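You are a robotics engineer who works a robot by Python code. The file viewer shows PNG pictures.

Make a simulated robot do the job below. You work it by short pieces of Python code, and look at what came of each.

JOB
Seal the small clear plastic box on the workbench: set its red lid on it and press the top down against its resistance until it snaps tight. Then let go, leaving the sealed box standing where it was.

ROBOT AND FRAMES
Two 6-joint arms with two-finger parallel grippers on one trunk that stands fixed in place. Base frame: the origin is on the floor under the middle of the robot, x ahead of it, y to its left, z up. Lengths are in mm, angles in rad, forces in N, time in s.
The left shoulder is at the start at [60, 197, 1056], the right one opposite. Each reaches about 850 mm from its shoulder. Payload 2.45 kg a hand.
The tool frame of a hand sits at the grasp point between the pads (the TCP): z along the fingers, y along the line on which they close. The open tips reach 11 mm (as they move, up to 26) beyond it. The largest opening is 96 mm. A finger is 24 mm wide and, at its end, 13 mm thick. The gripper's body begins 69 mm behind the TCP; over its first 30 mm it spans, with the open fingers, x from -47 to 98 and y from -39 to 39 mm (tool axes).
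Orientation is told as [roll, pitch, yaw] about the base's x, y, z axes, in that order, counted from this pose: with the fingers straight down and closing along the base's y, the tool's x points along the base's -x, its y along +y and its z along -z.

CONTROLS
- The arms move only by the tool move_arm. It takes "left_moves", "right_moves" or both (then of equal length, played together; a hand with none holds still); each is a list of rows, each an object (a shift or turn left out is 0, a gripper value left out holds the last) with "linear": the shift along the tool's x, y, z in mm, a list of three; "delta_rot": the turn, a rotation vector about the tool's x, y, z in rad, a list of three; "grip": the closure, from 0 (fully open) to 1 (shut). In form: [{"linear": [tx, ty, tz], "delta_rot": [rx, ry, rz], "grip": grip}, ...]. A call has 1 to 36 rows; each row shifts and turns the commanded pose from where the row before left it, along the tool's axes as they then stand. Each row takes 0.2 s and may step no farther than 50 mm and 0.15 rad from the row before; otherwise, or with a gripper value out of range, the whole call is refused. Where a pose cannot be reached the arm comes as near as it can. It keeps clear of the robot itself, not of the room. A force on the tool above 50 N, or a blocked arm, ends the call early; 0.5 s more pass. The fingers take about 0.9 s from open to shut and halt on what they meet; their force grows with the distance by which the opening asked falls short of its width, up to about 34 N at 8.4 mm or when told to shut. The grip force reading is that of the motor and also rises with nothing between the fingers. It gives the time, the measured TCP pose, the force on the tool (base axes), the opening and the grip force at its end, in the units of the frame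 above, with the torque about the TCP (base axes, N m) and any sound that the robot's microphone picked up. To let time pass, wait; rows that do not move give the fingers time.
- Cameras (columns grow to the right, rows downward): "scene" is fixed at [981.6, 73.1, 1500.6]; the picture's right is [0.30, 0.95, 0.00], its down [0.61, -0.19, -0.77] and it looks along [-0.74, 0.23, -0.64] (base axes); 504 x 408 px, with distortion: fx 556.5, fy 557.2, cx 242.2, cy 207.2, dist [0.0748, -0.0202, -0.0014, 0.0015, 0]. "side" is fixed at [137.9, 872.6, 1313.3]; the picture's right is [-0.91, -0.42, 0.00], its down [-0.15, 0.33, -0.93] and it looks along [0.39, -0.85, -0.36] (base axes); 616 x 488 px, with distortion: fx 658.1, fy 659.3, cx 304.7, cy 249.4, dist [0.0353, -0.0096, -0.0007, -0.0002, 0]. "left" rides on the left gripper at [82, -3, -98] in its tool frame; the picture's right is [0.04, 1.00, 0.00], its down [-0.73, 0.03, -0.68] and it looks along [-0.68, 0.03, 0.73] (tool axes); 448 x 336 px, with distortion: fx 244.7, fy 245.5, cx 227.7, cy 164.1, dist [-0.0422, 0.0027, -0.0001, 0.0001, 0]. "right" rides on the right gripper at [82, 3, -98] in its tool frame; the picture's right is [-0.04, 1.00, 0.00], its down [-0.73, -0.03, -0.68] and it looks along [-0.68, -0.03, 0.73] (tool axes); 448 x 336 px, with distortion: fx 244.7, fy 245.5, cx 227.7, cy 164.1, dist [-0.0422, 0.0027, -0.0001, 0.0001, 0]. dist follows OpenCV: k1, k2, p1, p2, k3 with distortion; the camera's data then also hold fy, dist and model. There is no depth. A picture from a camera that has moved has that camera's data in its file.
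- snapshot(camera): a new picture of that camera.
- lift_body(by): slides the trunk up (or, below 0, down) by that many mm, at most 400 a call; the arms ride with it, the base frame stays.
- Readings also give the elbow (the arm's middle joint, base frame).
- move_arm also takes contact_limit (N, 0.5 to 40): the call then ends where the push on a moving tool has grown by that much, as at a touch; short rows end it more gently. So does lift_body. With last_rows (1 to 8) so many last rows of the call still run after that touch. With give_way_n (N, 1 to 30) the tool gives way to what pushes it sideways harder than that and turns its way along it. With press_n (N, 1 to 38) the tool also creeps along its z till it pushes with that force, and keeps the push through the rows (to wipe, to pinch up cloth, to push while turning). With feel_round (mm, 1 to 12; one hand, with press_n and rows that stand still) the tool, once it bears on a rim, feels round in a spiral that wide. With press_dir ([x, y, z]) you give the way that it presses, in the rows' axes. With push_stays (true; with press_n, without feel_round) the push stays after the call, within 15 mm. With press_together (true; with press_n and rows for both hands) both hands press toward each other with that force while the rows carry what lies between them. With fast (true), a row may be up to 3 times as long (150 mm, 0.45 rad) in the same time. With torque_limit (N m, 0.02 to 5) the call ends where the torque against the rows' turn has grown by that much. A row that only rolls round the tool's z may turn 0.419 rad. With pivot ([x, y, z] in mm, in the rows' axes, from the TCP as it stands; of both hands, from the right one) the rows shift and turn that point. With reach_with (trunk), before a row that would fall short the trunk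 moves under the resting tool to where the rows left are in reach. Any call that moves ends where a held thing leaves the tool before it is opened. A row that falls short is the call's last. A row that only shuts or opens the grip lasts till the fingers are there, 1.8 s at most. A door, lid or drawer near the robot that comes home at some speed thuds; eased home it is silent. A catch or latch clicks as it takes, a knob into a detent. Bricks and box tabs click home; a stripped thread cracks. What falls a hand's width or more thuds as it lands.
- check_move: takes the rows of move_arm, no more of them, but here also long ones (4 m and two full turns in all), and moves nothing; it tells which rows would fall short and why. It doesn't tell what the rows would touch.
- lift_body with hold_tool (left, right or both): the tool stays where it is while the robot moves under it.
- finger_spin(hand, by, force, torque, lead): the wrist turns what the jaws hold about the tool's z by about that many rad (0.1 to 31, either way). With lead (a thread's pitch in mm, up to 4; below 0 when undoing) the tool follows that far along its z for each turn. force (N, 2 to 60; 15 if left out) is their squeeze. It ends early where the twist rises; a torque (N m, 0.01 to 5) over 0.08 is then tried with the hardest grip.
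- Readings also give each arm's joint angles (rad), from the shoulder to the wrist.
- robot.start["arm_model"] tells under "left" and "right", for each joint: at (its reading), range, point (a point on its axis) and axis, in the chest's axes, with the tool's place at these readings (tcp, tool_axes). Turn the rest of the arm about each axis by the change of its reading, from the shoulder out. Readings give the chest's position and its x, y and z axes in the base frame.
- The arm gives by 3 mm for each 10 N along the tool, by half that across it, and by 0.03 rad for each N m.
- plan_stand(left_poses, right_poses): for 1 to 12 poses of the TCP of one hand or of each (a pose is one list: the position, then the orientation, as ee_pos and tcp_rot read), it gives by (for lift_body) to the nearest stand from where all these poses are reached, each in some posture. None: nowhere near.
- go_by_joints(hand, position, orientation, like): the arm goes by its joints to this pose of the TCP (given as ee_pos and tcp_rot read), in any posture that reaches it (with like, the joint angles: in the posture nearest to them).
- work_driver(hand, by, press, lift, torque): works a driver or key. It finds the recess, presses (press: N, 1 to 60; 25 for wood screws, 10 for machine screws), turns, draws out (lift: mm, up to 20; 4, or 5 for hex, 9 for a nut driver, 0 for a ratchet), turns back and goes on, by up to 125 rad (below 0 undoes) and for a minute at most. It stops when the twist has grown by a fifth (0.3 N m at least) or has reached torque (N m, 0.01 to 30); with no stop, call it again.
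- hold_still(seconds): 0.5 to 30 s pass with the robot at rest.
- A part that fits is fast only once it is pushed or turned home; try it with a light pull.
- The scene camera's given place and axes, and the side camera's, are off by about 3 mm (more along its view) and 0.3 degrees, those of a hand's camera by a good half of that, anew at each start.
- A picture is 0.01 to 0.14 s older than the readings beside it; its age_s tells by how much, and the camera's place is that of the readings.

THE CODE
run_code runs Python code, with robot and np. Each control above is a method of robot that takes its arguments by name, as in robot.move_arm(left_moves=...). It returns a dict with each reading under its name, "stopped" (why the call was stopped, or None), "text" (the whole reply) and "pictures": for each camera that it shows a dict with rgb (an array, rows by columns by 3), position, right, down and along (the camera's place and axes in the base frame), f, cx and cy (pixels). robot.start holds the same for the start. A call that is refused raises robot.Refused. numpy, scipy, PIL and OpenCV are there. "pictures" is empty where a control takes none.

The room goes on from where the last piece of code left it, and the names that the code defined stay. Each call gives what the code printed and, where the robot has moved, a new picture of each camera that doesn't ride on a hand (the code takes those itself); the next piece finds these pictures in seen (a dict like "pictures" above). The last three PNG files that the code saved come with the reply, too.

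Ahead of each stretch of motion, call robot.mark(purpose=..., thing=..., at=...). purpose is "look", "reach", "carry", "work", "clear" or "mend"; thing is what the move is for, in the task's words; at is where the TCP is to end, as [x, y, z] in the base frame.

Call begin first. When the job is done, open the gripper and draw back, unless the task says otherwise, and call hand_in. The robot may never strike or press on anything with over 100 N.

Request:
begin()

```text
The code runs in /workdir/runs/start0.
time: 0.0
left_ee_pos: [363.1, 405.2, 1148.3]
left_tcp_rot: [-0.003, -0.003, 0.0]
left_contact_force: [0.1, 0.0, 0.0]
left_torque: [-0.01, -0.01, 0.03]
left_gripper_width: 95.9
left_grasp_force: 0.1
left_joint angles: [0.279, -0.021, 0.0, 1.602, -0.335, 1.464, -0.26]
left_elbow: [87.1, 317.4, 1370.3]
right_ee_pos: [435.8, 44.3, 1181.5]
right_tcp_rot: [0.0, 0.0, 0.001]
right_contact_force: [-0.1, 0.0, 0.4]
right_torque: [-0.01, -0.01, 0.0]
right_gripper_width: 96.0
right_grasp_force: 0.1
right_joint angles: [-0.745, 0.623, 0.0, 1.094, -0.257, 1.665, 0.752]
right_elbow: [224.4, -144.0, 1343.3]
trunk travel left (down, up): [-531.0, 59.0]
chest position: [0.4, -0.2, 1054.3]
chest axes: [[1.0, 0.0002, -0.0005], [-0.0002, 1.0, 0.0], [0.0005, 0.0, 1.0]]
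at 0 s; pictures: scene, side
```

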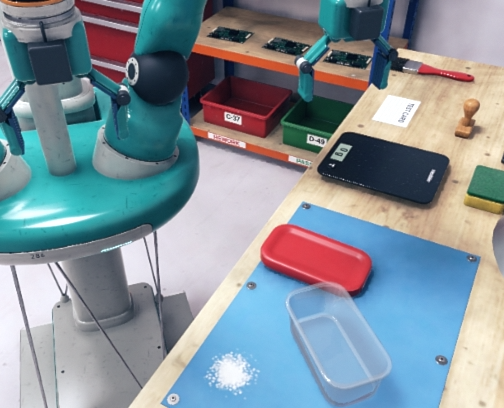

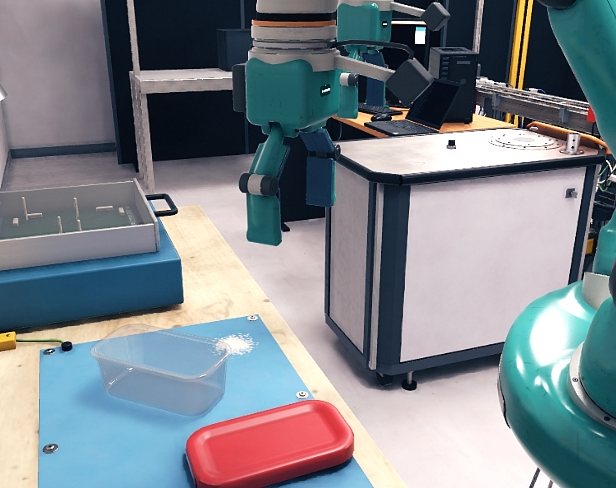

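```python
import cv2, json
from PIL import Image
print(robot.start.keys())
P={}
for c in ['scene','side','left','right']:
    r=robot.snapshot(camera=c)
    p=r['pictures'][c]; P[c]=p
    print(c,{k:v for k,v in p.items() if k!='rgb'})
    Image.fromarray(p['rgb']).save(f'{c}0.png')
def up(p,name,box=None,s=3):
    im=Image.fromarray(p['rgb'] if isinstance(p,dict) else p)
    if box: im=im.crop(box)
    im.resize((im.width*s,im.height*s),Image.BICUBIC).save(name)
up(P['left'],'l.png',s=2);up(P['right'],'r.png',s=2)
up(P['scene'],'s.png',(240,200,420,408),5)
print(robot.start['arm_model'])
```

```text
dict_keys(['stopped', 'text', 'time', 'left_ee_pos', 'left_tcp_rot', 'left_contact_force', 'left_torque', 'left_gripper_width', 'left_grasp_force', 'left_joint angles', 'left_elbow', 'right_ee_pos', 'right_tcp_rot', 'right_contact_force', 'right_torque', 'right_gripper_width', 'right_grasp_force', 'right_joint angles', 'right_elbow', 'trunk travel left (down, up)', 'chest position', 'chest axes', 'pictures', 'arm_model'])
scene {'position': array([ 981.6,   73.1, 1500.6]), 'right': array([0.2978, 0.9546, 0.    ]), 'down': array([ 0.6064, -0.1892, -0.7723]), 'along': array([-0.7373,  0.23  , -0.6352]), 'f': 556.5, 'cx': 242.2, 'cy': 207.2, 'fy': 557.2, 'dist': array([ 0.0748, -0.0202, -0.0014,  0.0015,  0.    ]), 'model': 'radial', 'age_s': 0.047}
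side {'position': array([ 137.9,  872.6, 1313.3]), 'right': array([-0.9093, -0.416 ,  0.    ]), 'down': array([-0.1494,  0.3264, -0.9333]), 'along': array([ 0.3883, -0.8487, -0.359 ]), 'f': 658.1, 'cx': 304.7, 'cy': 249.4, 'fy': 659.3, 'dist': array([ 0.0353, -0.0096, -0.0007, -0.0002,  0.    ]), 'model': 'radial', 'age_s': 0.036}
left {'position': array([ 281.4,  399.9, 1246.4]), 'right': array([-0.0397,  0.9992, -0.0031]), 'down': array([0.7313, 0.0311, 0.6813]), 'along': array([ 0.6809,  0.0247, -0.732 ]), 'f': 244.7, 'cx': 227.7, 'cy': 164.1, 'fy': 245.5, 'dist': array([-0.0422,  0.0027, -0.0001,  0.0001,  0.    ]), 'model': 'radial', 'age_s': 0.046}
right {'position': array([ 354.3,   46. , 1279.6]), 'right': array([3.770e-02, 9.993e-01, 2.000e-04]), 'down': array([ 0.7342, -0.0279,  0.6783]), 'along': array([ 0.6779, -0.0255, -0.7348]), 'f': 244.7, 'cx': 227.7, 'cy': 164.1, 'fy': 245.5, 'dist': array([-0.0422,  0.0027, -0.0001,  0.0001,  0.    ]), 'model': 'radial', 'age_s': 0.014}
{'left': {'at': [0.27943, -0.02077, 0.0, 1.60151, -0.33528, 1.46451, -0.2604], 'range': [[-2.25147, 2.25147], [-1.46608, 2.05949], [0.0, 0.0], [0.03491, 2.56563], [-2.86234, 2.86234], [-2.00713, 2.00713], [-3.00197, 3.00197]], 'point': [[59.6, 142.9, -147.0], [59.5, 197.2, 1.5], [57.5, 231.0, 96.0], [86.8, 319.6, 314.0], [174.8, 355.1, 337.8], [361.2, 404.7, 317.8], [361.5, 404.6, 247.8]], 'axis': [[-0.0004, 0.3429, 0.9394], [-0.2756, 0.903, -0.3297], [0.0, 0.0, 0.0], [-0.2756, 0.903, -0.3297], [-0.9612, -0.2556, 0.1034], [-0.2573, 0.9663, -0.0026], [-0.0032, 0.0018, 1.0]], 'slides': [False, False, False, False, False, False, False], 'tcp': [361.9, 404.3, 96.2], 'tool_axes': [[-1.0, 0.0003, -0.0032], [0.0003, 1.0, -0.0018], [0.0032, -0.0018, -1.0]]}, 'right': {'at': [-0.74526, 0.62238, 0.0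, 1.09362, -0.25569, 1.66522, 0.75154], 'range': [[-2.25147, 2.25147], [-1.46608, 2.05949], [0.0, 0.0], [0.03491, 2.56563], [-2.86234, 2.86234], [-2.00713, 2.00713], [-3.00197, 3.00197]], 'point': [[59.6, -143.0, -147.0], [59.5, -197.2, 1.5], [102.5, -187.9, 91.8], [224.0, -140.7, 289.8], [294.1, -87.5, 332.6], [435.2, 44.4, 350.9], [435.2, 44.4, 280.9]], 'axis': [[0.0004, 0.3429, -0.9394], [-0.6782, 0.6904, 0.2517], [0.0, 0.0, 0.0], [-0.6782, 0.6904, 0.2517], [0.7272, 0.6799, 0.0946], [-0.683, 0.7305, -0.0001], [0.0003, 0.0002, -1.0]], 'slides': [False, False, False, False, False, False, False], 'tcp': [435.2, 44.4, 129.3], 'tool_axes': [[-1.0, -0.0002, -0.0003], [-0.0002, 1.0, 0.0002], [0.0003, 0.0002, -1.0]]}}
at 0 s; pictures: l.png, r.png, s.png
```

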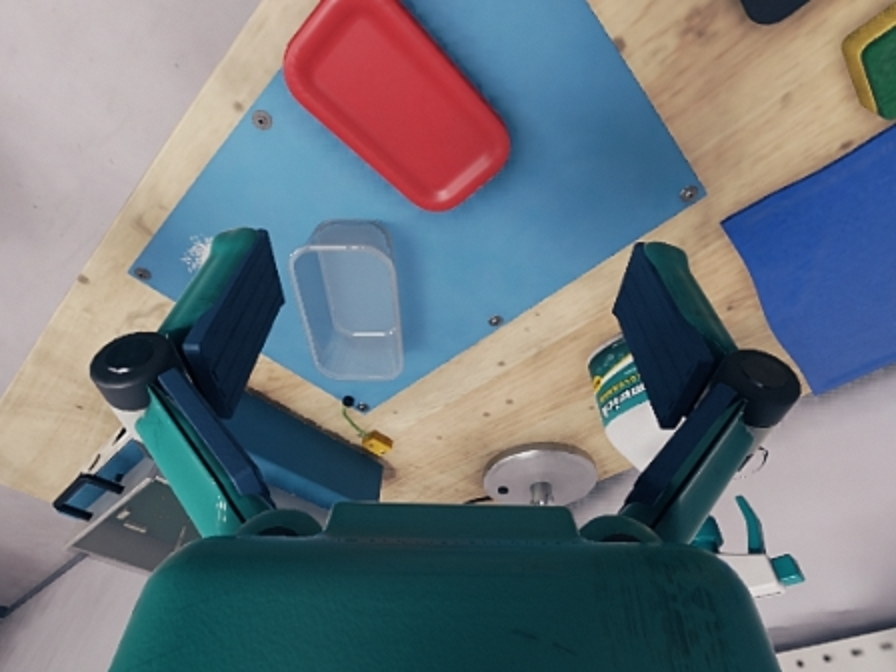

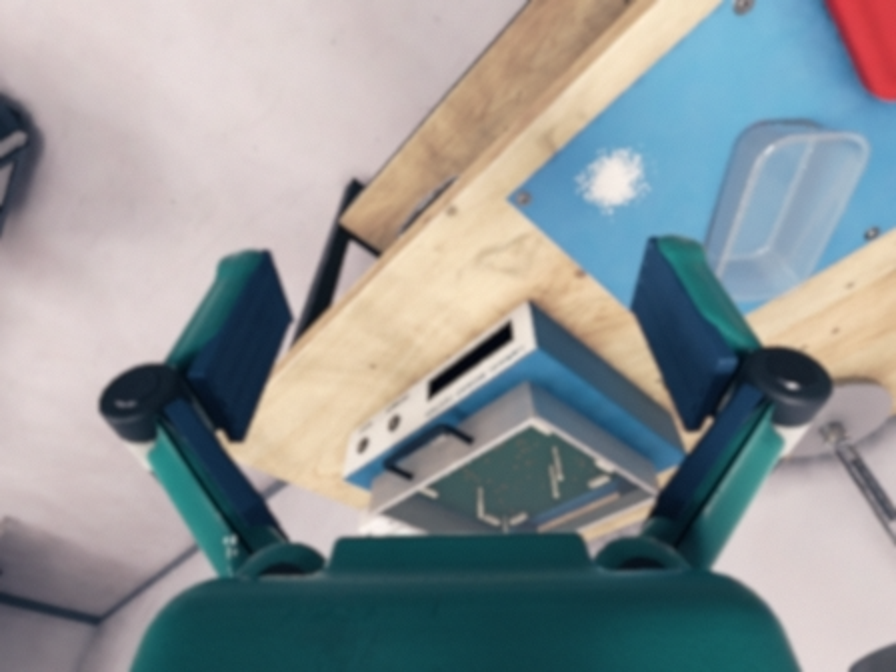

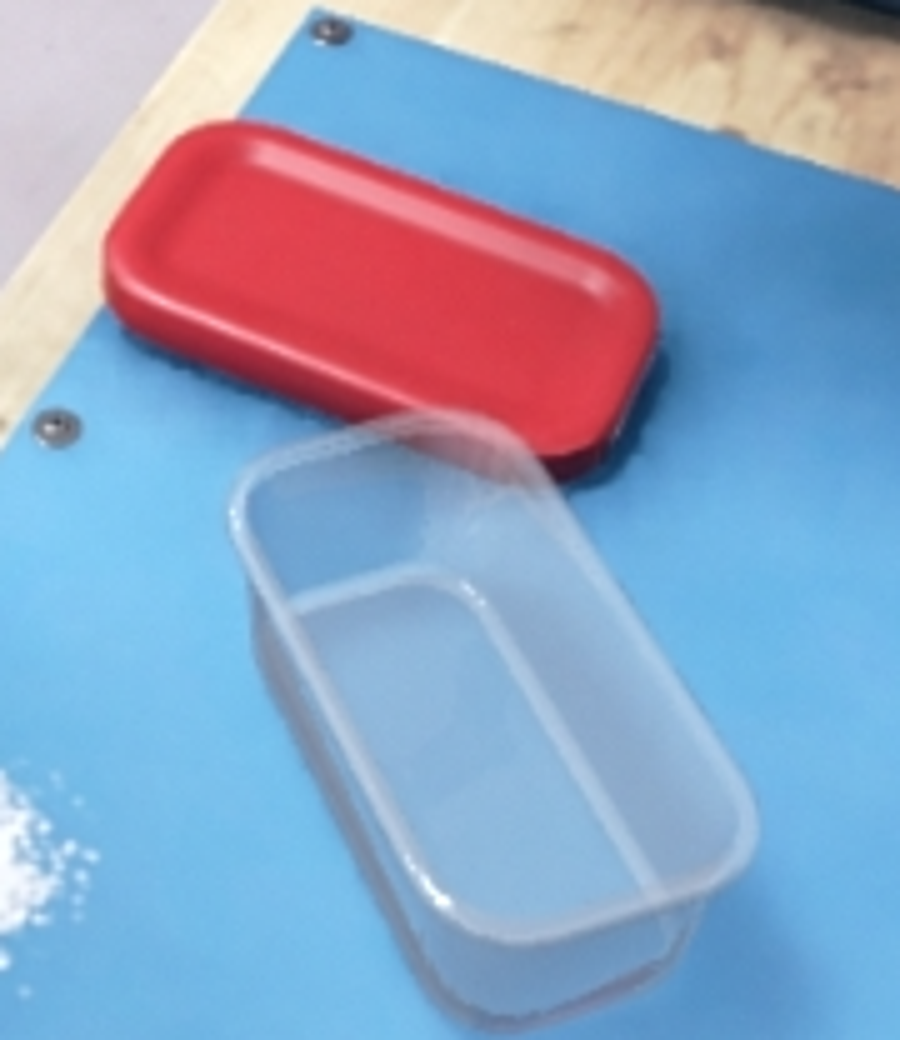

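```python
def Km(p): return np.array([[p['f'],0,p['cx']],[0,p['fy'],p['cy']],[0,0,1.]])
def Rm(p):
    R=np.array([p['right'],p['down'],p['along']],float); u,s,v=np.linalg.svd(R); return u@v
def proj(p,X):
    X=np.atleast_2d(np.array(X,float)); Xc=(X-p['position'])@Rm(p).T
    return cv2.projectPoints(Xc,np.zeros(3),np.zeros(3),Km(p),np.array(p['dist'],float))[0].reshape(-1,2)
def ray(p,uv):
    n=cv2.undistortPoints(np.array(uv,float).reshape(-1,1,2),Km(p),np.array(p['dist'],float)).reshape(-1,2)
    d=np.c_[n,np.ones(len(n))]@Rm(p); return d/np.linalg.norm(d,axis=1)[:,None]
def onz(p,uv,z):
    d=ray(p,uv); return p['position']+d*((z-p['position'][2])/d[:,2])[:,None]
def tri(obs):
    A=np.zeros((3,3));b=np.zeros(3)
    for p,uv in obs:
        d=ray(p,uv)[0];M=np.eye(3)-np.outer(d,d);A+=M;b+=M@p['position']
    X=np.linalg.solve(A,b); return X,[np.round(proj(p,X)[0]-uv,1) for p,uv in obs]
print(tri([(P['scene'],(251,285.3)),(P['left'],(130.7,59.5)),(P['side'],(302,394)),(P['right'],(371.2,2))]))
print(tri([(P['scene'],(173,399)),(P['left'],(70.7,136.7)),(P['side'],(252,317.5)),(P['right'],(260.7,99))]))
print(tri([(P['scene'],(441.5,359.5)),(P['left'],(247.2,160)),(P['side'],(51,448)),(P['right'],(435.5,116.5))]))
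up(P['left'],'l.png',(120,0,280,210),5)
up(P['side'],'sd.png',(70,300,370,488),4)
up(P['right'],'r.png',(330,0,448,170),5)
```

```text
(array([424.32569684, 256.13324224, 863.7566694 ]), [array([-3.1, -0.5]), array([1.4, 0.6]), array([-0.6,  1. ]), array([1.2, 0.6])])
(array([577.53574446, 102.06855224, 863.18395326]), [array([-4. , -0.4]), array([1. , 0.1]), array([-0.2,  0.7]), array([1.4, 0.6])])
(array([625.8294269 , 456.93375062, 863.27182615]), [array([-4.6,  0. ]), array([1.6, 0.6]), array([-1.4,  0.9]), array([0.1, 0.8])])
at 0 s; pictures: l.png, sd.png, r.png
```

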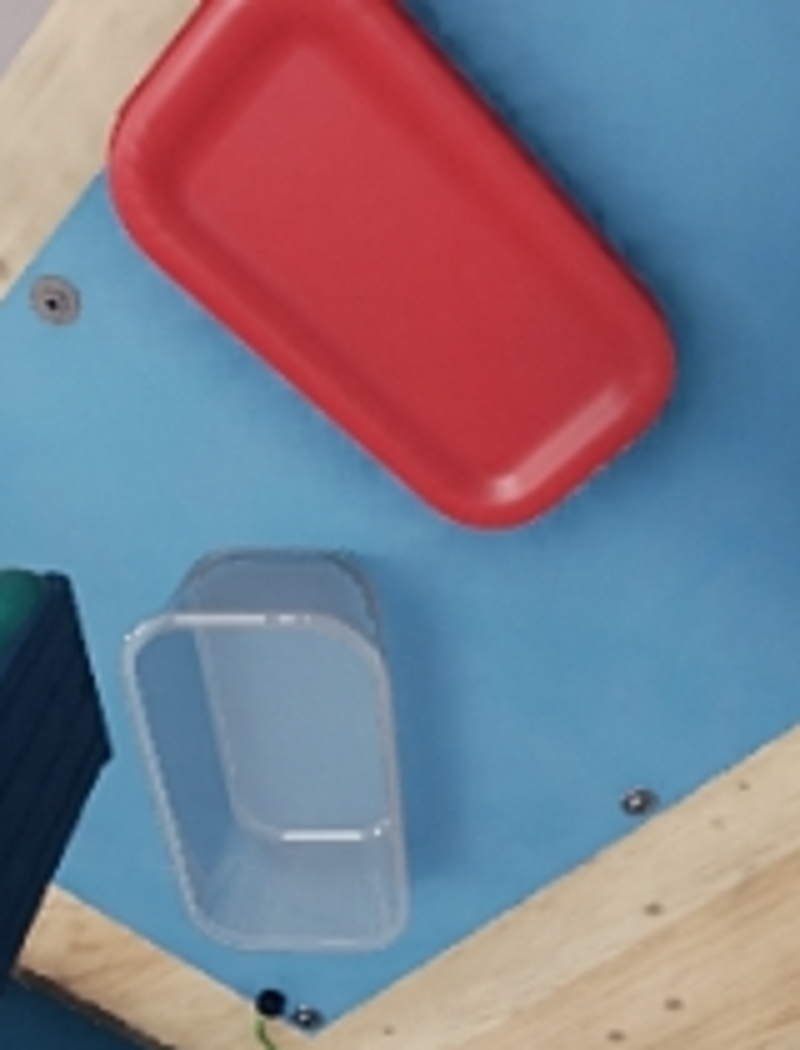

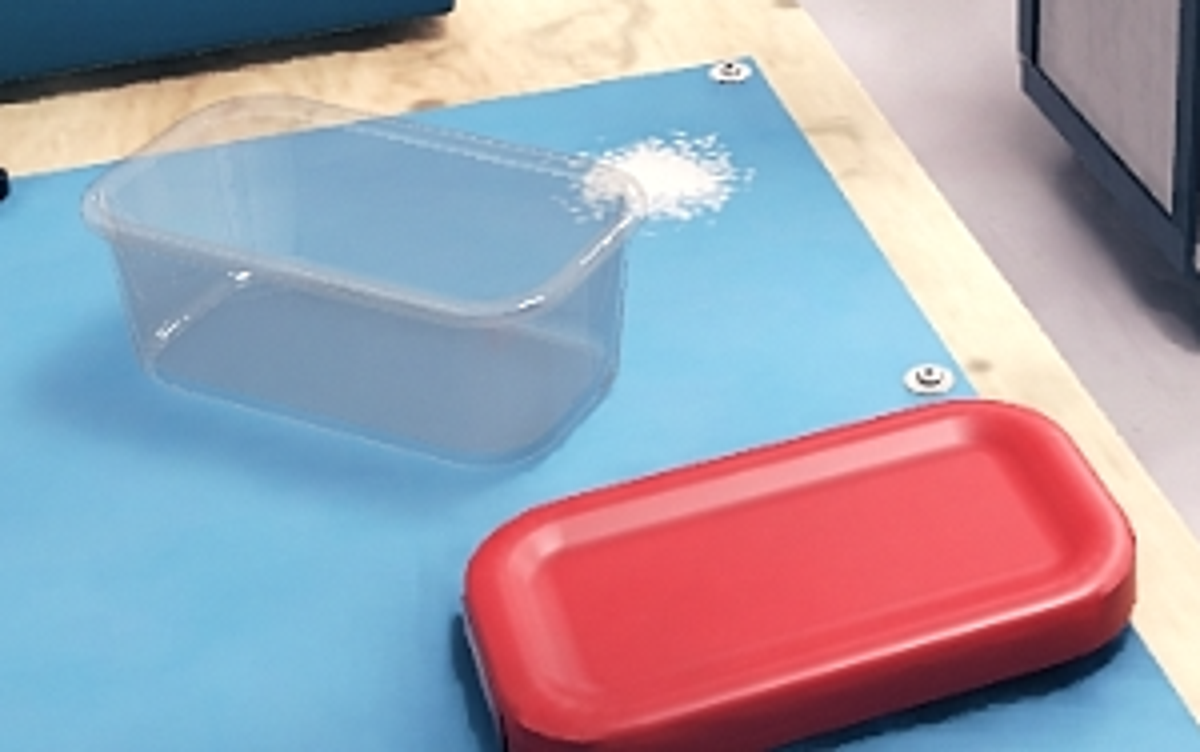

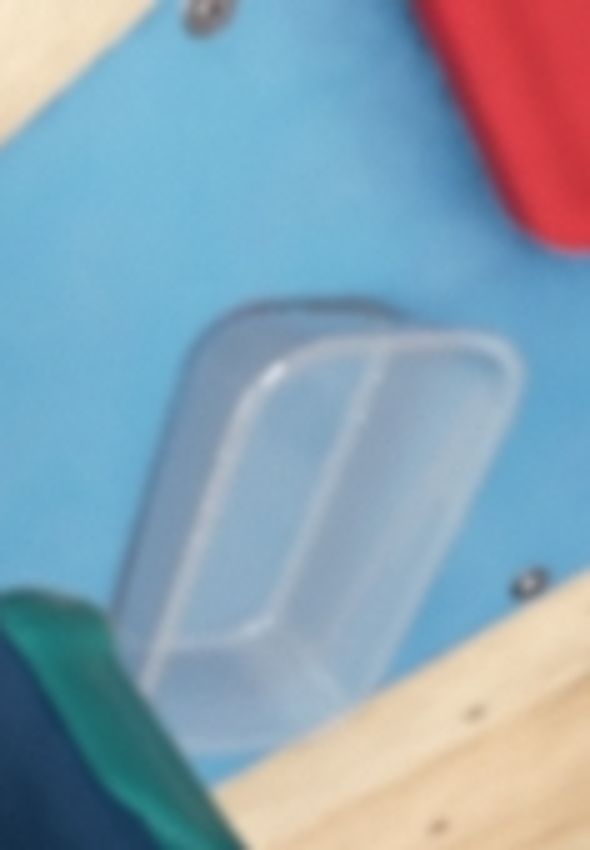

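```python
obs={'A':{'scene':(251,285.3),'left':(130.7,59.5),'side':(302,394),'right':(371.2,2)},
'B':{'scene':(173,399),'left':(70.7,136.7),'side':(252,317.5),'right':(260.7,99)},
'C':{'scene':(441.5,359.5),'left':(247.2,160),'side':(51,448),'right':(435.5,116.5)},
'E':{'scene':(472,258),'left':(344,96.5)},
'F':{'left':(181,203),'side':(49,351)}}
from PIL import ImageDraw
def tiles(obs,P,name,h=10,s=10):
    W=Image.new('RGB',(4*(2*h+1)*s,len(obs)*(2*h+1)*s))
    for i,(k,o) in enumerate(obs.items()):
        for j,(c,uv) in enumerate(o.items()):
            x0,y0=int(round(uv[0]))-h,int(round(uv[1]))-h
            im=Image.fromarray(P[c]['rgb']).crop((x0,y0,x0+2*h+1,y0+2*h+1)).resize(((2*h+1)*s,)*2,Image.BICUBIC)
            d=ImageDraw.Draw(im);x,y=(uv[0]-x0+.5)*s,(uv[1]-y0+.5)*s
            d.line([x-8,y,x+8,y],fill='red');d.line([x,y-8,x,y+8],fill='red');d.text((2,2),k+c,fill='yellow')
            W.paste(im,(j*(2*h+1)*s,i*(2*h+1)*s))
    W.save(name)
tiles(obs,P,'t.png')
```

```text
at 0 s; pictures: t.png
```

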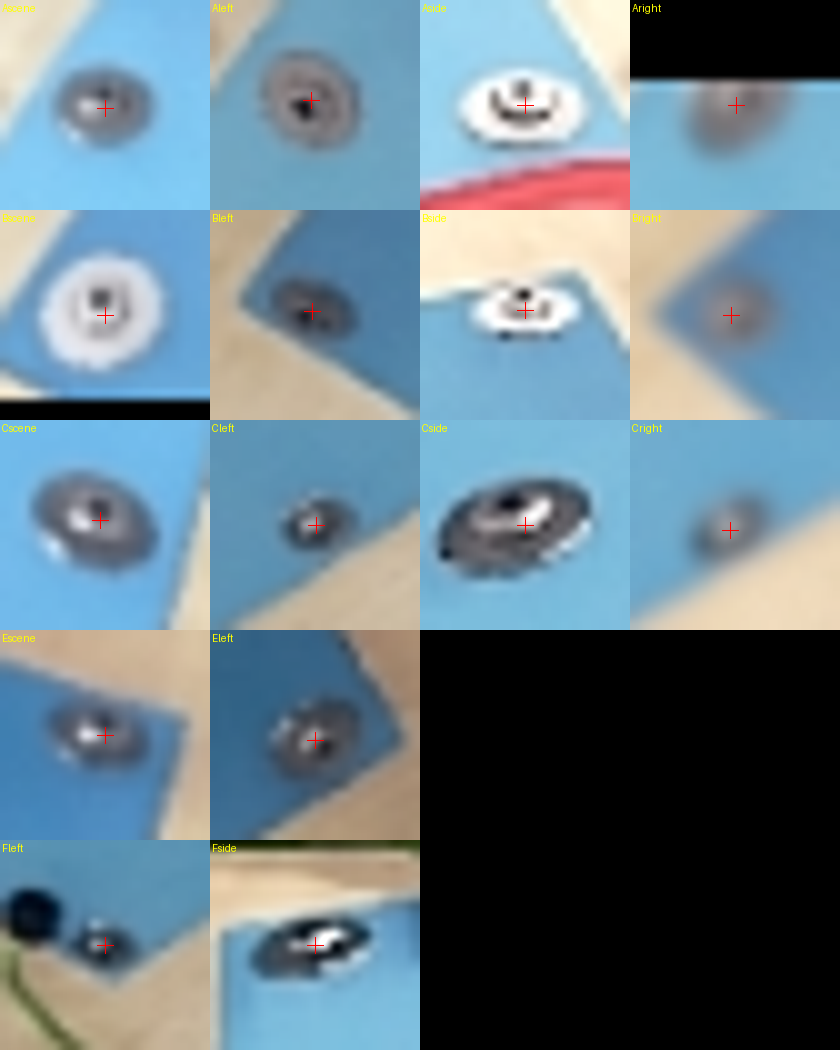

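```python
from scipy.optimize import least_squares
from scipy.spatial.transform import Rotation as Ro
obs={'A':{'scene':(250.9,285.2),'left':(130.7,59.5),'side':(301.8,394.3),'right':(371.4,2)},
'B':{'scene':(172.6,398.6),'left':(70.8,136.5),'side':(252,317.5),'right':(261.3,98.7)},
'C':{'scene':(440.9,359.7),'left':(247.5,160),'side':(50.1,448.3),'right':(435.5,116.3)},
'E':{'scene':(471.2,258.1),'left':(344,96.3)},
'F':{'left':(181,203),'side':(48.6,351.2)},
'G':{'left':(63.5,135.7),'side':(257.2,313.5),'right':(253,99)},
'H':{'scene':(480.2,256.2),'left':(353,96.8)},
'I':{'left':(182,207),'side':(39.5,349.7)}}
cams=['scene','side','left','right']
def adj(p,v):
    q=dict(p);R=Ro.from_rotvec(v[3:]).as_matrix()
    q['position']=p['position']+v[:3]
    for k in['right','down','along']:q[k]=R@p[k]
    return q
X0=np.array([tri([(P[c],uv) for c,uv in o.items()])[0] for o in obs.values()]);print(X0.round(1))
def res(x):
    Q={c:adj(P[c],x[6*i:6*i+6]) for i,c in enumerate(cams)};X=x[25:].reshape(-1,3);r=[]
    for i,c in enumerate(cams):
        s=1 if i<2 else .55
        r+=list(x[6*i:6*i+3]/(2.5*s))+list(x[6*i+3:6*i+6]/(.004*s))
    for Xi,(k,o) in zip(X,obs.items()):
        for c,uv in o.items(): r+=list((proj(Q[c],Xi)[0]-uv)/.35)
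        r.append((Xi[2]-x[24]-(1 if k<'G' else 0))/.4)
    return np.array(r)
s=least_squares(res,np.r_[np.zeros(24),862,X0.ravel()],x_scale='jac');print(s.cost,s.x[:24].reshape(4,6).round(4),s.x[24],s.x[25:].reshape(-1,3).round(1))
Q={c:adj(P[c],s.x[6*i:6*i+6]) for i,c in enumerate(cams)};ZM=s.x[24];XS=dict(zip(obs,s.x[25:].reshape(-1,3)))
def un(pts,x0,y0,s): return np.array(pts,float)/s-.5+[x0,y0]
rim={'scene':un([(228,515),(240,475),(270,452),(340,428),(410,408),(460,408),(510,430),(560,490),(650,630),(740,770),(758,820),(745,870),(700,898),(600,930),(530,945),(480,940),(440,915),(400,865),(330,725),(260,590),(235,545)],240,200,5),
'left':un([(122,660),(130,632),(160,616),(230,613),(310,614),(355,628),(385,665),(395,760),(408,900),(402,935),(370,950),(300,951),(240,949),(200,935),(180,900),(150,780)],120,0,5),
'side':un([(82,205),(100,175),(160,135),(215,102),(260,93),(300,98),(450,130),(600,163),(640,185),(647,205),(540,308),(490,323),(440,318),(300,283),(150,246),(100,233)],70,300,4),
'right':un([(240,400),(280,355),(330,336),(400,332),(480,332),(515,350),(524,385),(480,490),(400,665),(140,690),(190,540)],330,0,5)}
def sdf(xy,cx,cy,a,L,W,r):
    d=xy[:,:2]-[cx,cy];u=np.abs(d@[np.cos(a),np.sin(a)])-L/2+r;v=np.abs(d@[-np.sin(a),np.cos(a)])-W/2+r
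    return np.hypot(np.maximum(u,0),np.maximum(v,0))+np.minimum(np.maximum(u,v),0)-r
def rr(cx,cy,a,L,W,r,z,n=10):
    o=[]
    for k,(su,sv) in enumerate([(1,1),(-1,1),(-1,-1),(1,-1)]):
        t=np.linspace(k*np.pi/2,(k+1)*np.pi/2,n);o.append(np.c_[su*(L/2-r)+r*np.cos(t),sv*(W/2-r)+r*np.sin(t)])
    o=np.vstack(o)@np.array([[np.cos(a),np.sin(a)],[-np.sin(a),np.cos(a)]])+[cx,cy]
    return np.c_[o,np.full(len(o),z)]
f=lambda x:np.concatenate([sdf(onz(Q[c],u,x[6]),*x[:6]) for c,u in rim.items()])
sb=least_squares(f,[600,290,0,150,80,20,915]);print('box',sb.x.round(3),f(sb.x).std());BOX=sb.x
def redmask(p):
    a=p['rgb'].astype(float);return (a[...,0]-np.maximum(a[...,1],a[...,2]))/(a.sum(2)+20)
def redcont(p,th=.12,s=4,near=None):
    m=cv2.resize(redmask(p),None,fx=s,fy=s,interpolation=cv2.INTER_CUBIC)>th
    cs=cv2.findContours(m.astype(np.uint8),cv2.RETR_EXTERNAL,cv2.CHAIN_APPROX_NONE)[0]
    if near is not None: cs=[c for c in cs if cv2.pointPolygonTest(c,(near[0]*s,near[1]*s),False)>0]
    c=max(cs,key=cv2.contourArea)[:,0]; c=(c+.5)/s-.5;h,w=p['rgb'].shape[:2]
    return c[(c[:,0]>1)&(c[:,1]>1)&(c[:,0]<w-2)&(c[:,1]<h-2)][::10]
LC={'scene':redcont(P['scene'],near=(310,255)),'side':redcont(P['side'],near=(270,440)),'left':redcont(P['left'],near=(200,50)),'right':redcont(P['right'],near=(440,15))}
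def silres(p,pts,X):
    h=cv2.convexHull(proj(p,X).astype(np.float32))[:,0]
    uv=proj(p,X);from scipy.spatial import ConvexHull
    e=ConvexHull(uv).equations
    return (pts@e[:,:2].T+e[:,2]).max(1)
def lidpts(x,z0):
    cx,cy,a,L,W,r,h=x
    return np.vstack([rr(cx,cy,a,L,W,r,z0),rr(cx,cy,a,L,W,r,z0+h-2),rr(cx,cy,a,L-4,W-4,r-2,z0+h)])
g=lambda x:np.concatenate([silres(Q[c],u,lidpts(x,ZM)) for c,u in LC.items()])
sl=least_squares(g,[430,360,.8,160,85,22,14],loss='soft_l1',f_scale=.5);print('lid',sl.x.round(3),np.median(np.abs(g(sl.x))));LID=sl.x
def over(p,curves,name,box=None,s=4):
    im=Image.fromarray(p['rgb']);box=box or (0,0,im.width,im.height);im=im.crop(box);im=im.resize((im.width*s,im.height*s),Image.BICUBIC);d=ImageDraw.Draw(im)
    for X in curves:
        uv=(proj(p,X)-box[:2]+.5)*s;d.line([tuple(u) for u in np.vstack([uv,uv[:1]])],fill='yellow')
    im.save(name)
cv=[rr(*BOX),rr(*LID[:6],ZM),rr(*LID[:6],ZM+LID[6]-2)]
over(Q['scene'],cv,'s.png',(240,200,420,408),5);over(Q['left'],cv,'l.png',(120,0,280,210),5);over(Q['side'],cv,'sd.png',(70,300,370,488),4)
```

```text
[[424.3 256.3 863.7]
 [577.  102.5 863.4]
 [625.9 457.2 862.9]
 [473.7 611.5 861.8]
 [781.1 299.9 861.1]
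 [576.6  85.3 862.7]
 [474.  627.9 861.4]
 [796.9 300.9 860.8]]
4.93191809271831 [[-7.1730e-01 -1.8734e+00 -4.9370e-01 -4.1000e-03  1.0000e-04  3.4000e-03]
 [ 1.2150e-01 -4.8240e-01 -1.0177e+00  1.3000e-03  2.0000e-04 -5.0000e-04]
 [-3.1220e-01  9.1470e-01  7.6600e-01  8.0000e-04  2.0000e-04  3.0000e-04]
 [ 4.9240e-01 -2.0200e-01 -3.0880e-01 -8.0000e-04 -8.0000e-04 -4.0000e-04]] 860.7387452884327 [[424.4 254.3 861.8]
 [577.6 100.5 861.7]
 [625.7 456.  861.7]
 [472.  608.7 861.7]
 [779.5 301.6 861.7]
 [577.6  84.7 860.8]
 [472.2 625.3 860.8]
 [795.5 302.2 860.7]]
box [5.79969e+02 3.17232e+02 2.50000e-02 1.62611e+02 9.11250e+01 2.62400e+01
 9.19761e+02] 1.0480551710913997
lid [408.598 364.892   0.827 167.624  88.507  26.351  23.406] 0.7817266594326764
at 0 s; pictures: s.png, l.png, sd.png
```

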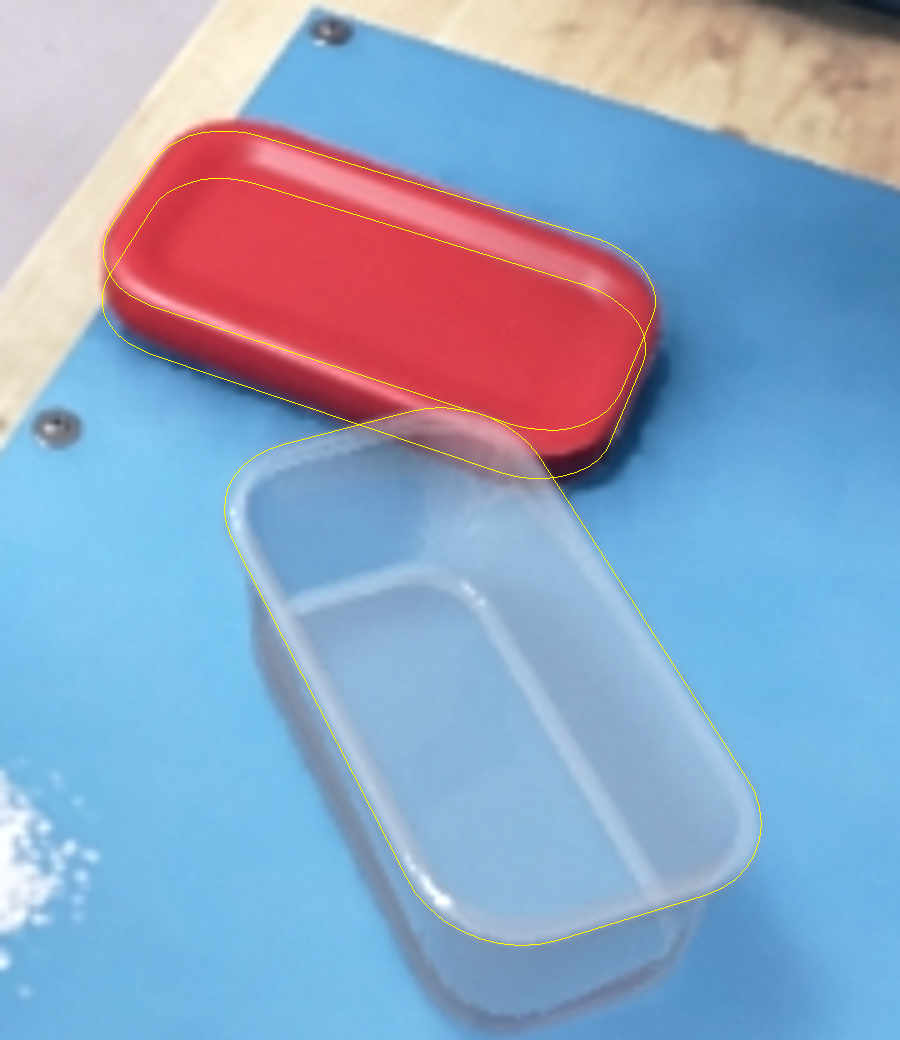

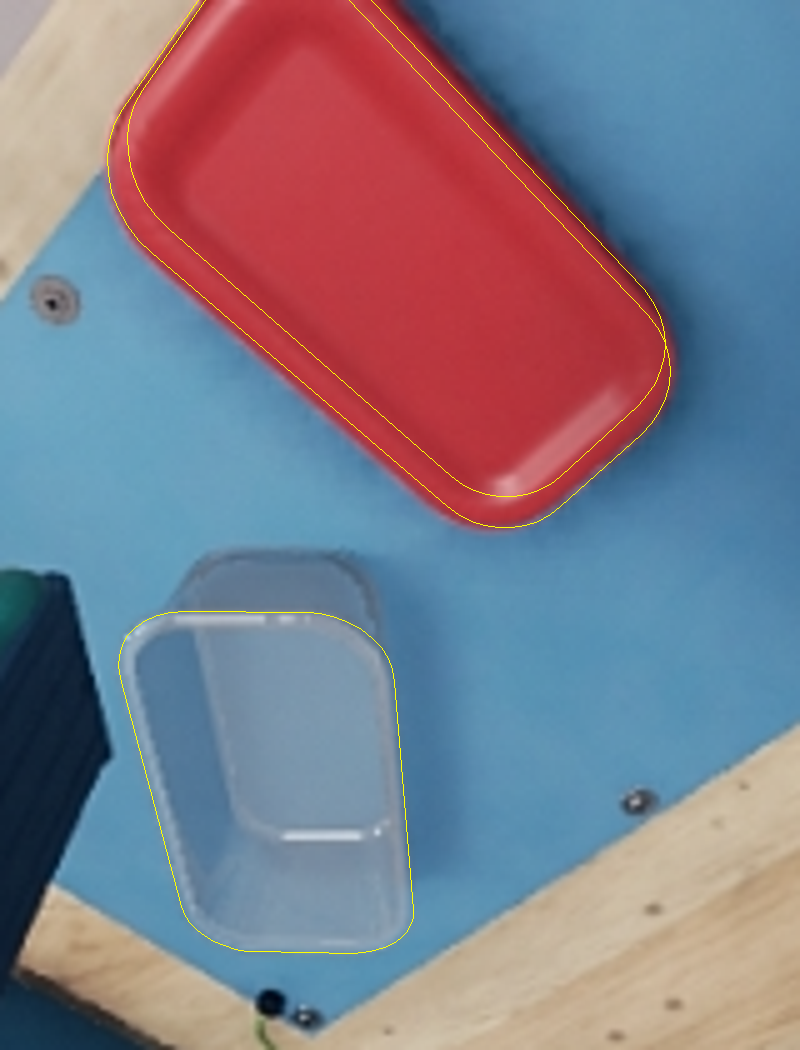

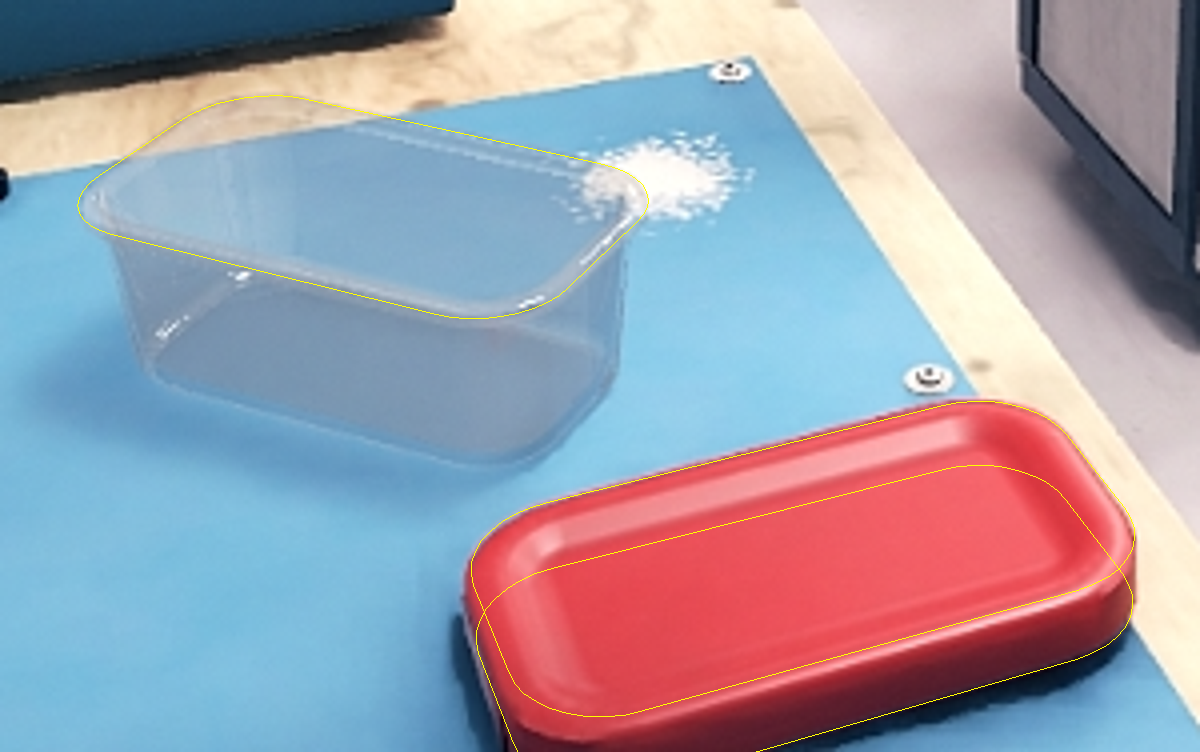

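```python
def avg(c,n=8):
    ps=[robot.snapshot(camera=c)['pictures'][c] for _ in range(n)]
    p=dict(ps[-1]);p['rgb']=np.mean([q['rgb'] for q in ps],0).round().astype(np.uint8);return p
for c in cams:
    a=avg(c,4);Q[c]['rgb']=a['rgb'];P[c]['rgb']=a['rgb']
def dots(p,pts,name,box,s):
    im=Image.fromarray(p['rgb']).crop(box);im=im.resize((im.width*s,im.height*s),Image.BICUBIC);d=ImageDraw.Draw(im)
    for u in (np.array(pts)-box[:2]+.5)*s: d.ellipse([u[0]-1,u[1]-1,u[0]+1,u[1]+1],fill='yellow')
    im.save(name)
dots(Q['scene'],LC['scene'],'s.png',(250,215,385,305),8)
dots(Q['left'],LC['left'],'l.png',(135,0,265,115),8)
dots(Q['side'],LC['side'],'sd.png',(175,390,365,488),6)
```

```text
at 0 s; pictures: s.png, l.png, sd.png
```

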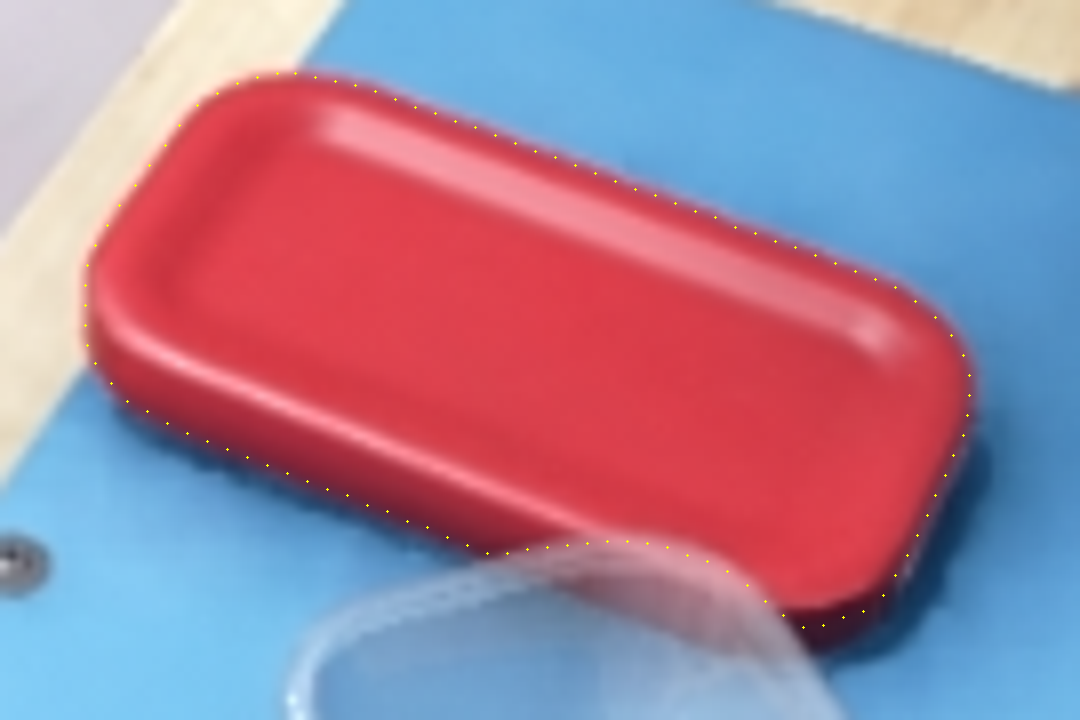

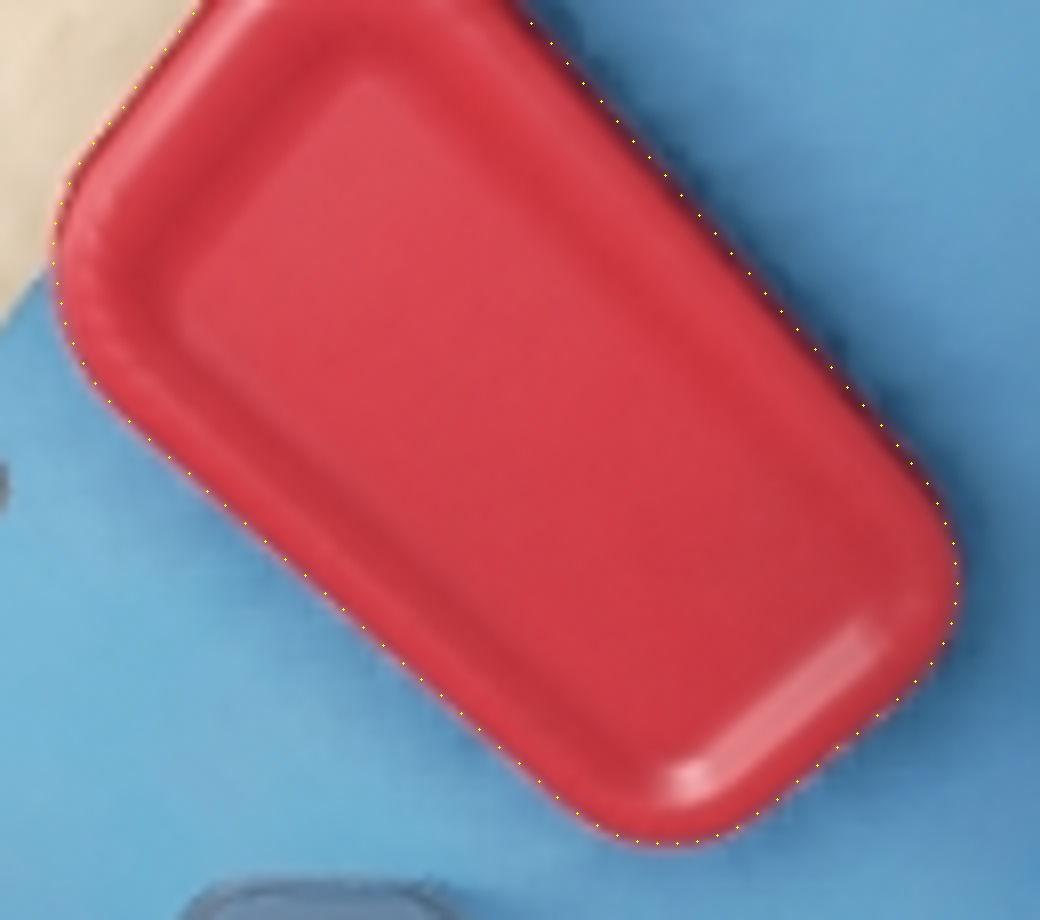

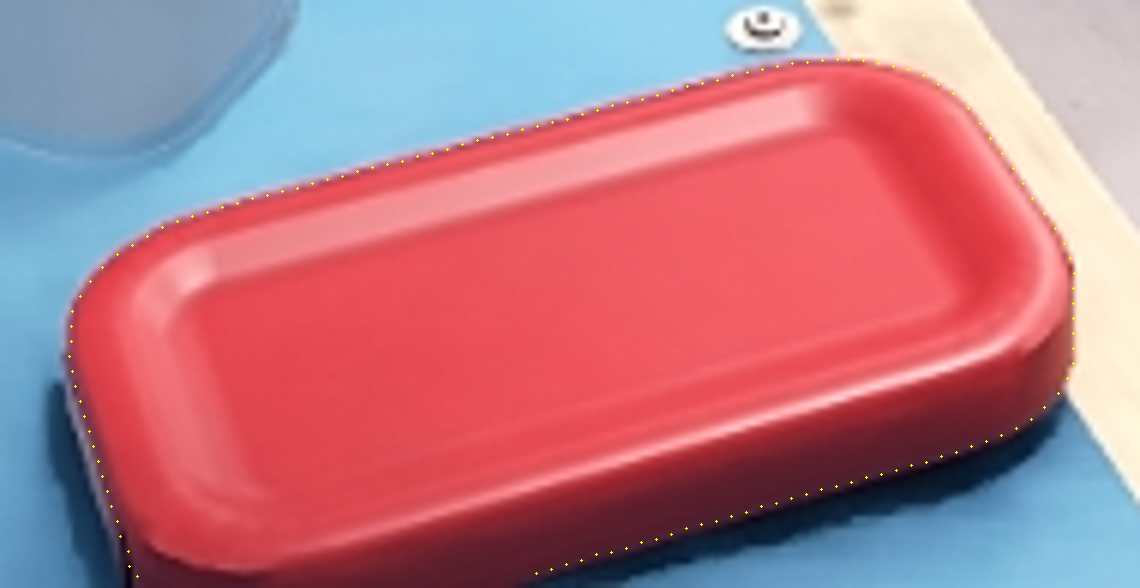

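```python
from scipy.ndimage import map_coordinates, gaussian_filter1d
from scipy.spatial import ConvexHull
def refine(p,pts,span=2.5):
    a=p['rgb'].astype(float);e=ConvexHull(pts).equations;out=[]
    t=np.linspace(-span,span,41)
    for u in pts:
        n=e[np.argmax(e[:,:2]@u+e[:,2]),:2];q=u+t[:,None]*n
        col=np.stack([map_coordinates(a[...,k],[q[:,1],q[:,0]],order=1,mode='nearest') for k in range(3)],1)
        v=col[:,0]-(col[:,1]+col[:,2])/2
        gr=-np.gradient(gaussian_filter1d(v,3,mode='nearest'));w=np.clip(gr-.5*gr.max(),0,None)
        out.append(u+n*(w@t)/w.sum())
    return np.array(out)
L2={}
for c in ['scene','side','left']:
    u=LC[c]
    if c=='scene': u=u[~((u[:,0]>308)&(u[:,1]>280))]
    L2[c]=refine(Q[c],u)
def lidpts(x):
    cx,cy,a,L,W,r,z0,z1,b=x
    return np.vstack([rr(cx,cy,a,L,W,r,z0)]+[rr(cx,cy,a,L-2*b*(1-np.cos(t)),W-2*b*(1-np.cos(t)),r-b*(1-np.cos(t)),z1-b+b*np.sin(t)) for t in np.linspace(0,np.pi/2,5)])
for b in [1,3,5]:
  for fz in [0,1]:
    g=lambda x:np.concatenate([silres(Q[c],u,lidpts(np.r_[x,b])) for c,u in L2.items()]+[[(x[6]-ZM)*fz*300]])
    sl=least_squares(g,[409,365,.82,168,92,25,861,880],loss='soft_l1',f_scale=.4);print(b,'lid',sl.x.round(3),np.median(np.abs(g(sl.x))))
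dots(Q['scene'],L2['scene'],'s.png',(250,215,385,305),8)
dots(Q['left'],L2['left'],'l.png',(135,0,265,115),8)
dots(Q['side'],L2['side'],'sd.png',(175,390,365,488),6)
```

```text
1 lid [4.08513e+02 3.65198e+02 8.11000e-01 1.68601e+02 9.50950e+01 3.02820e+01
 8.64487e+02 8.81899e+02] 0.42106213997499253
1 lid [4.08781e+02 3.64874e+02 8.29000e-01 1.67834e+02 9.04910e+01 2.73070e+01
 8.60739e+02 8.82948e+02] 0.5928948120489963
3 lid [4.08517e+02 3.65153e+02 8.11000e-01 1.68798e+02 9.52070e+01 3.03090e+01
 8.64535e+02 8.82962e+02] 0.4485758586978079
3 lid [4.08763e+02 3.64862e+02 8.29000e-01 1.68042e+02 9.04270e+01 2.72870e+01
 8.60739e+02 8.84018e+02] 0.5718055769173134
5 lid [4.08519e+02 3.65112e+02 8.11000e-01 1.69012e+02 9.53000e+01 3.03410e+01
 8.64583e+02 8.84017e+02] 0.4797521546711607
5 lid [4.08726e+02 3.64865e+02 8.29000e-01 1.68242e+02 9.03200e+01 2.72520e+01
 8.60739e+02 8.85119e+02] 0.5805119108906638
at 0 s; pictures: s.png, l.png, sd.png
```

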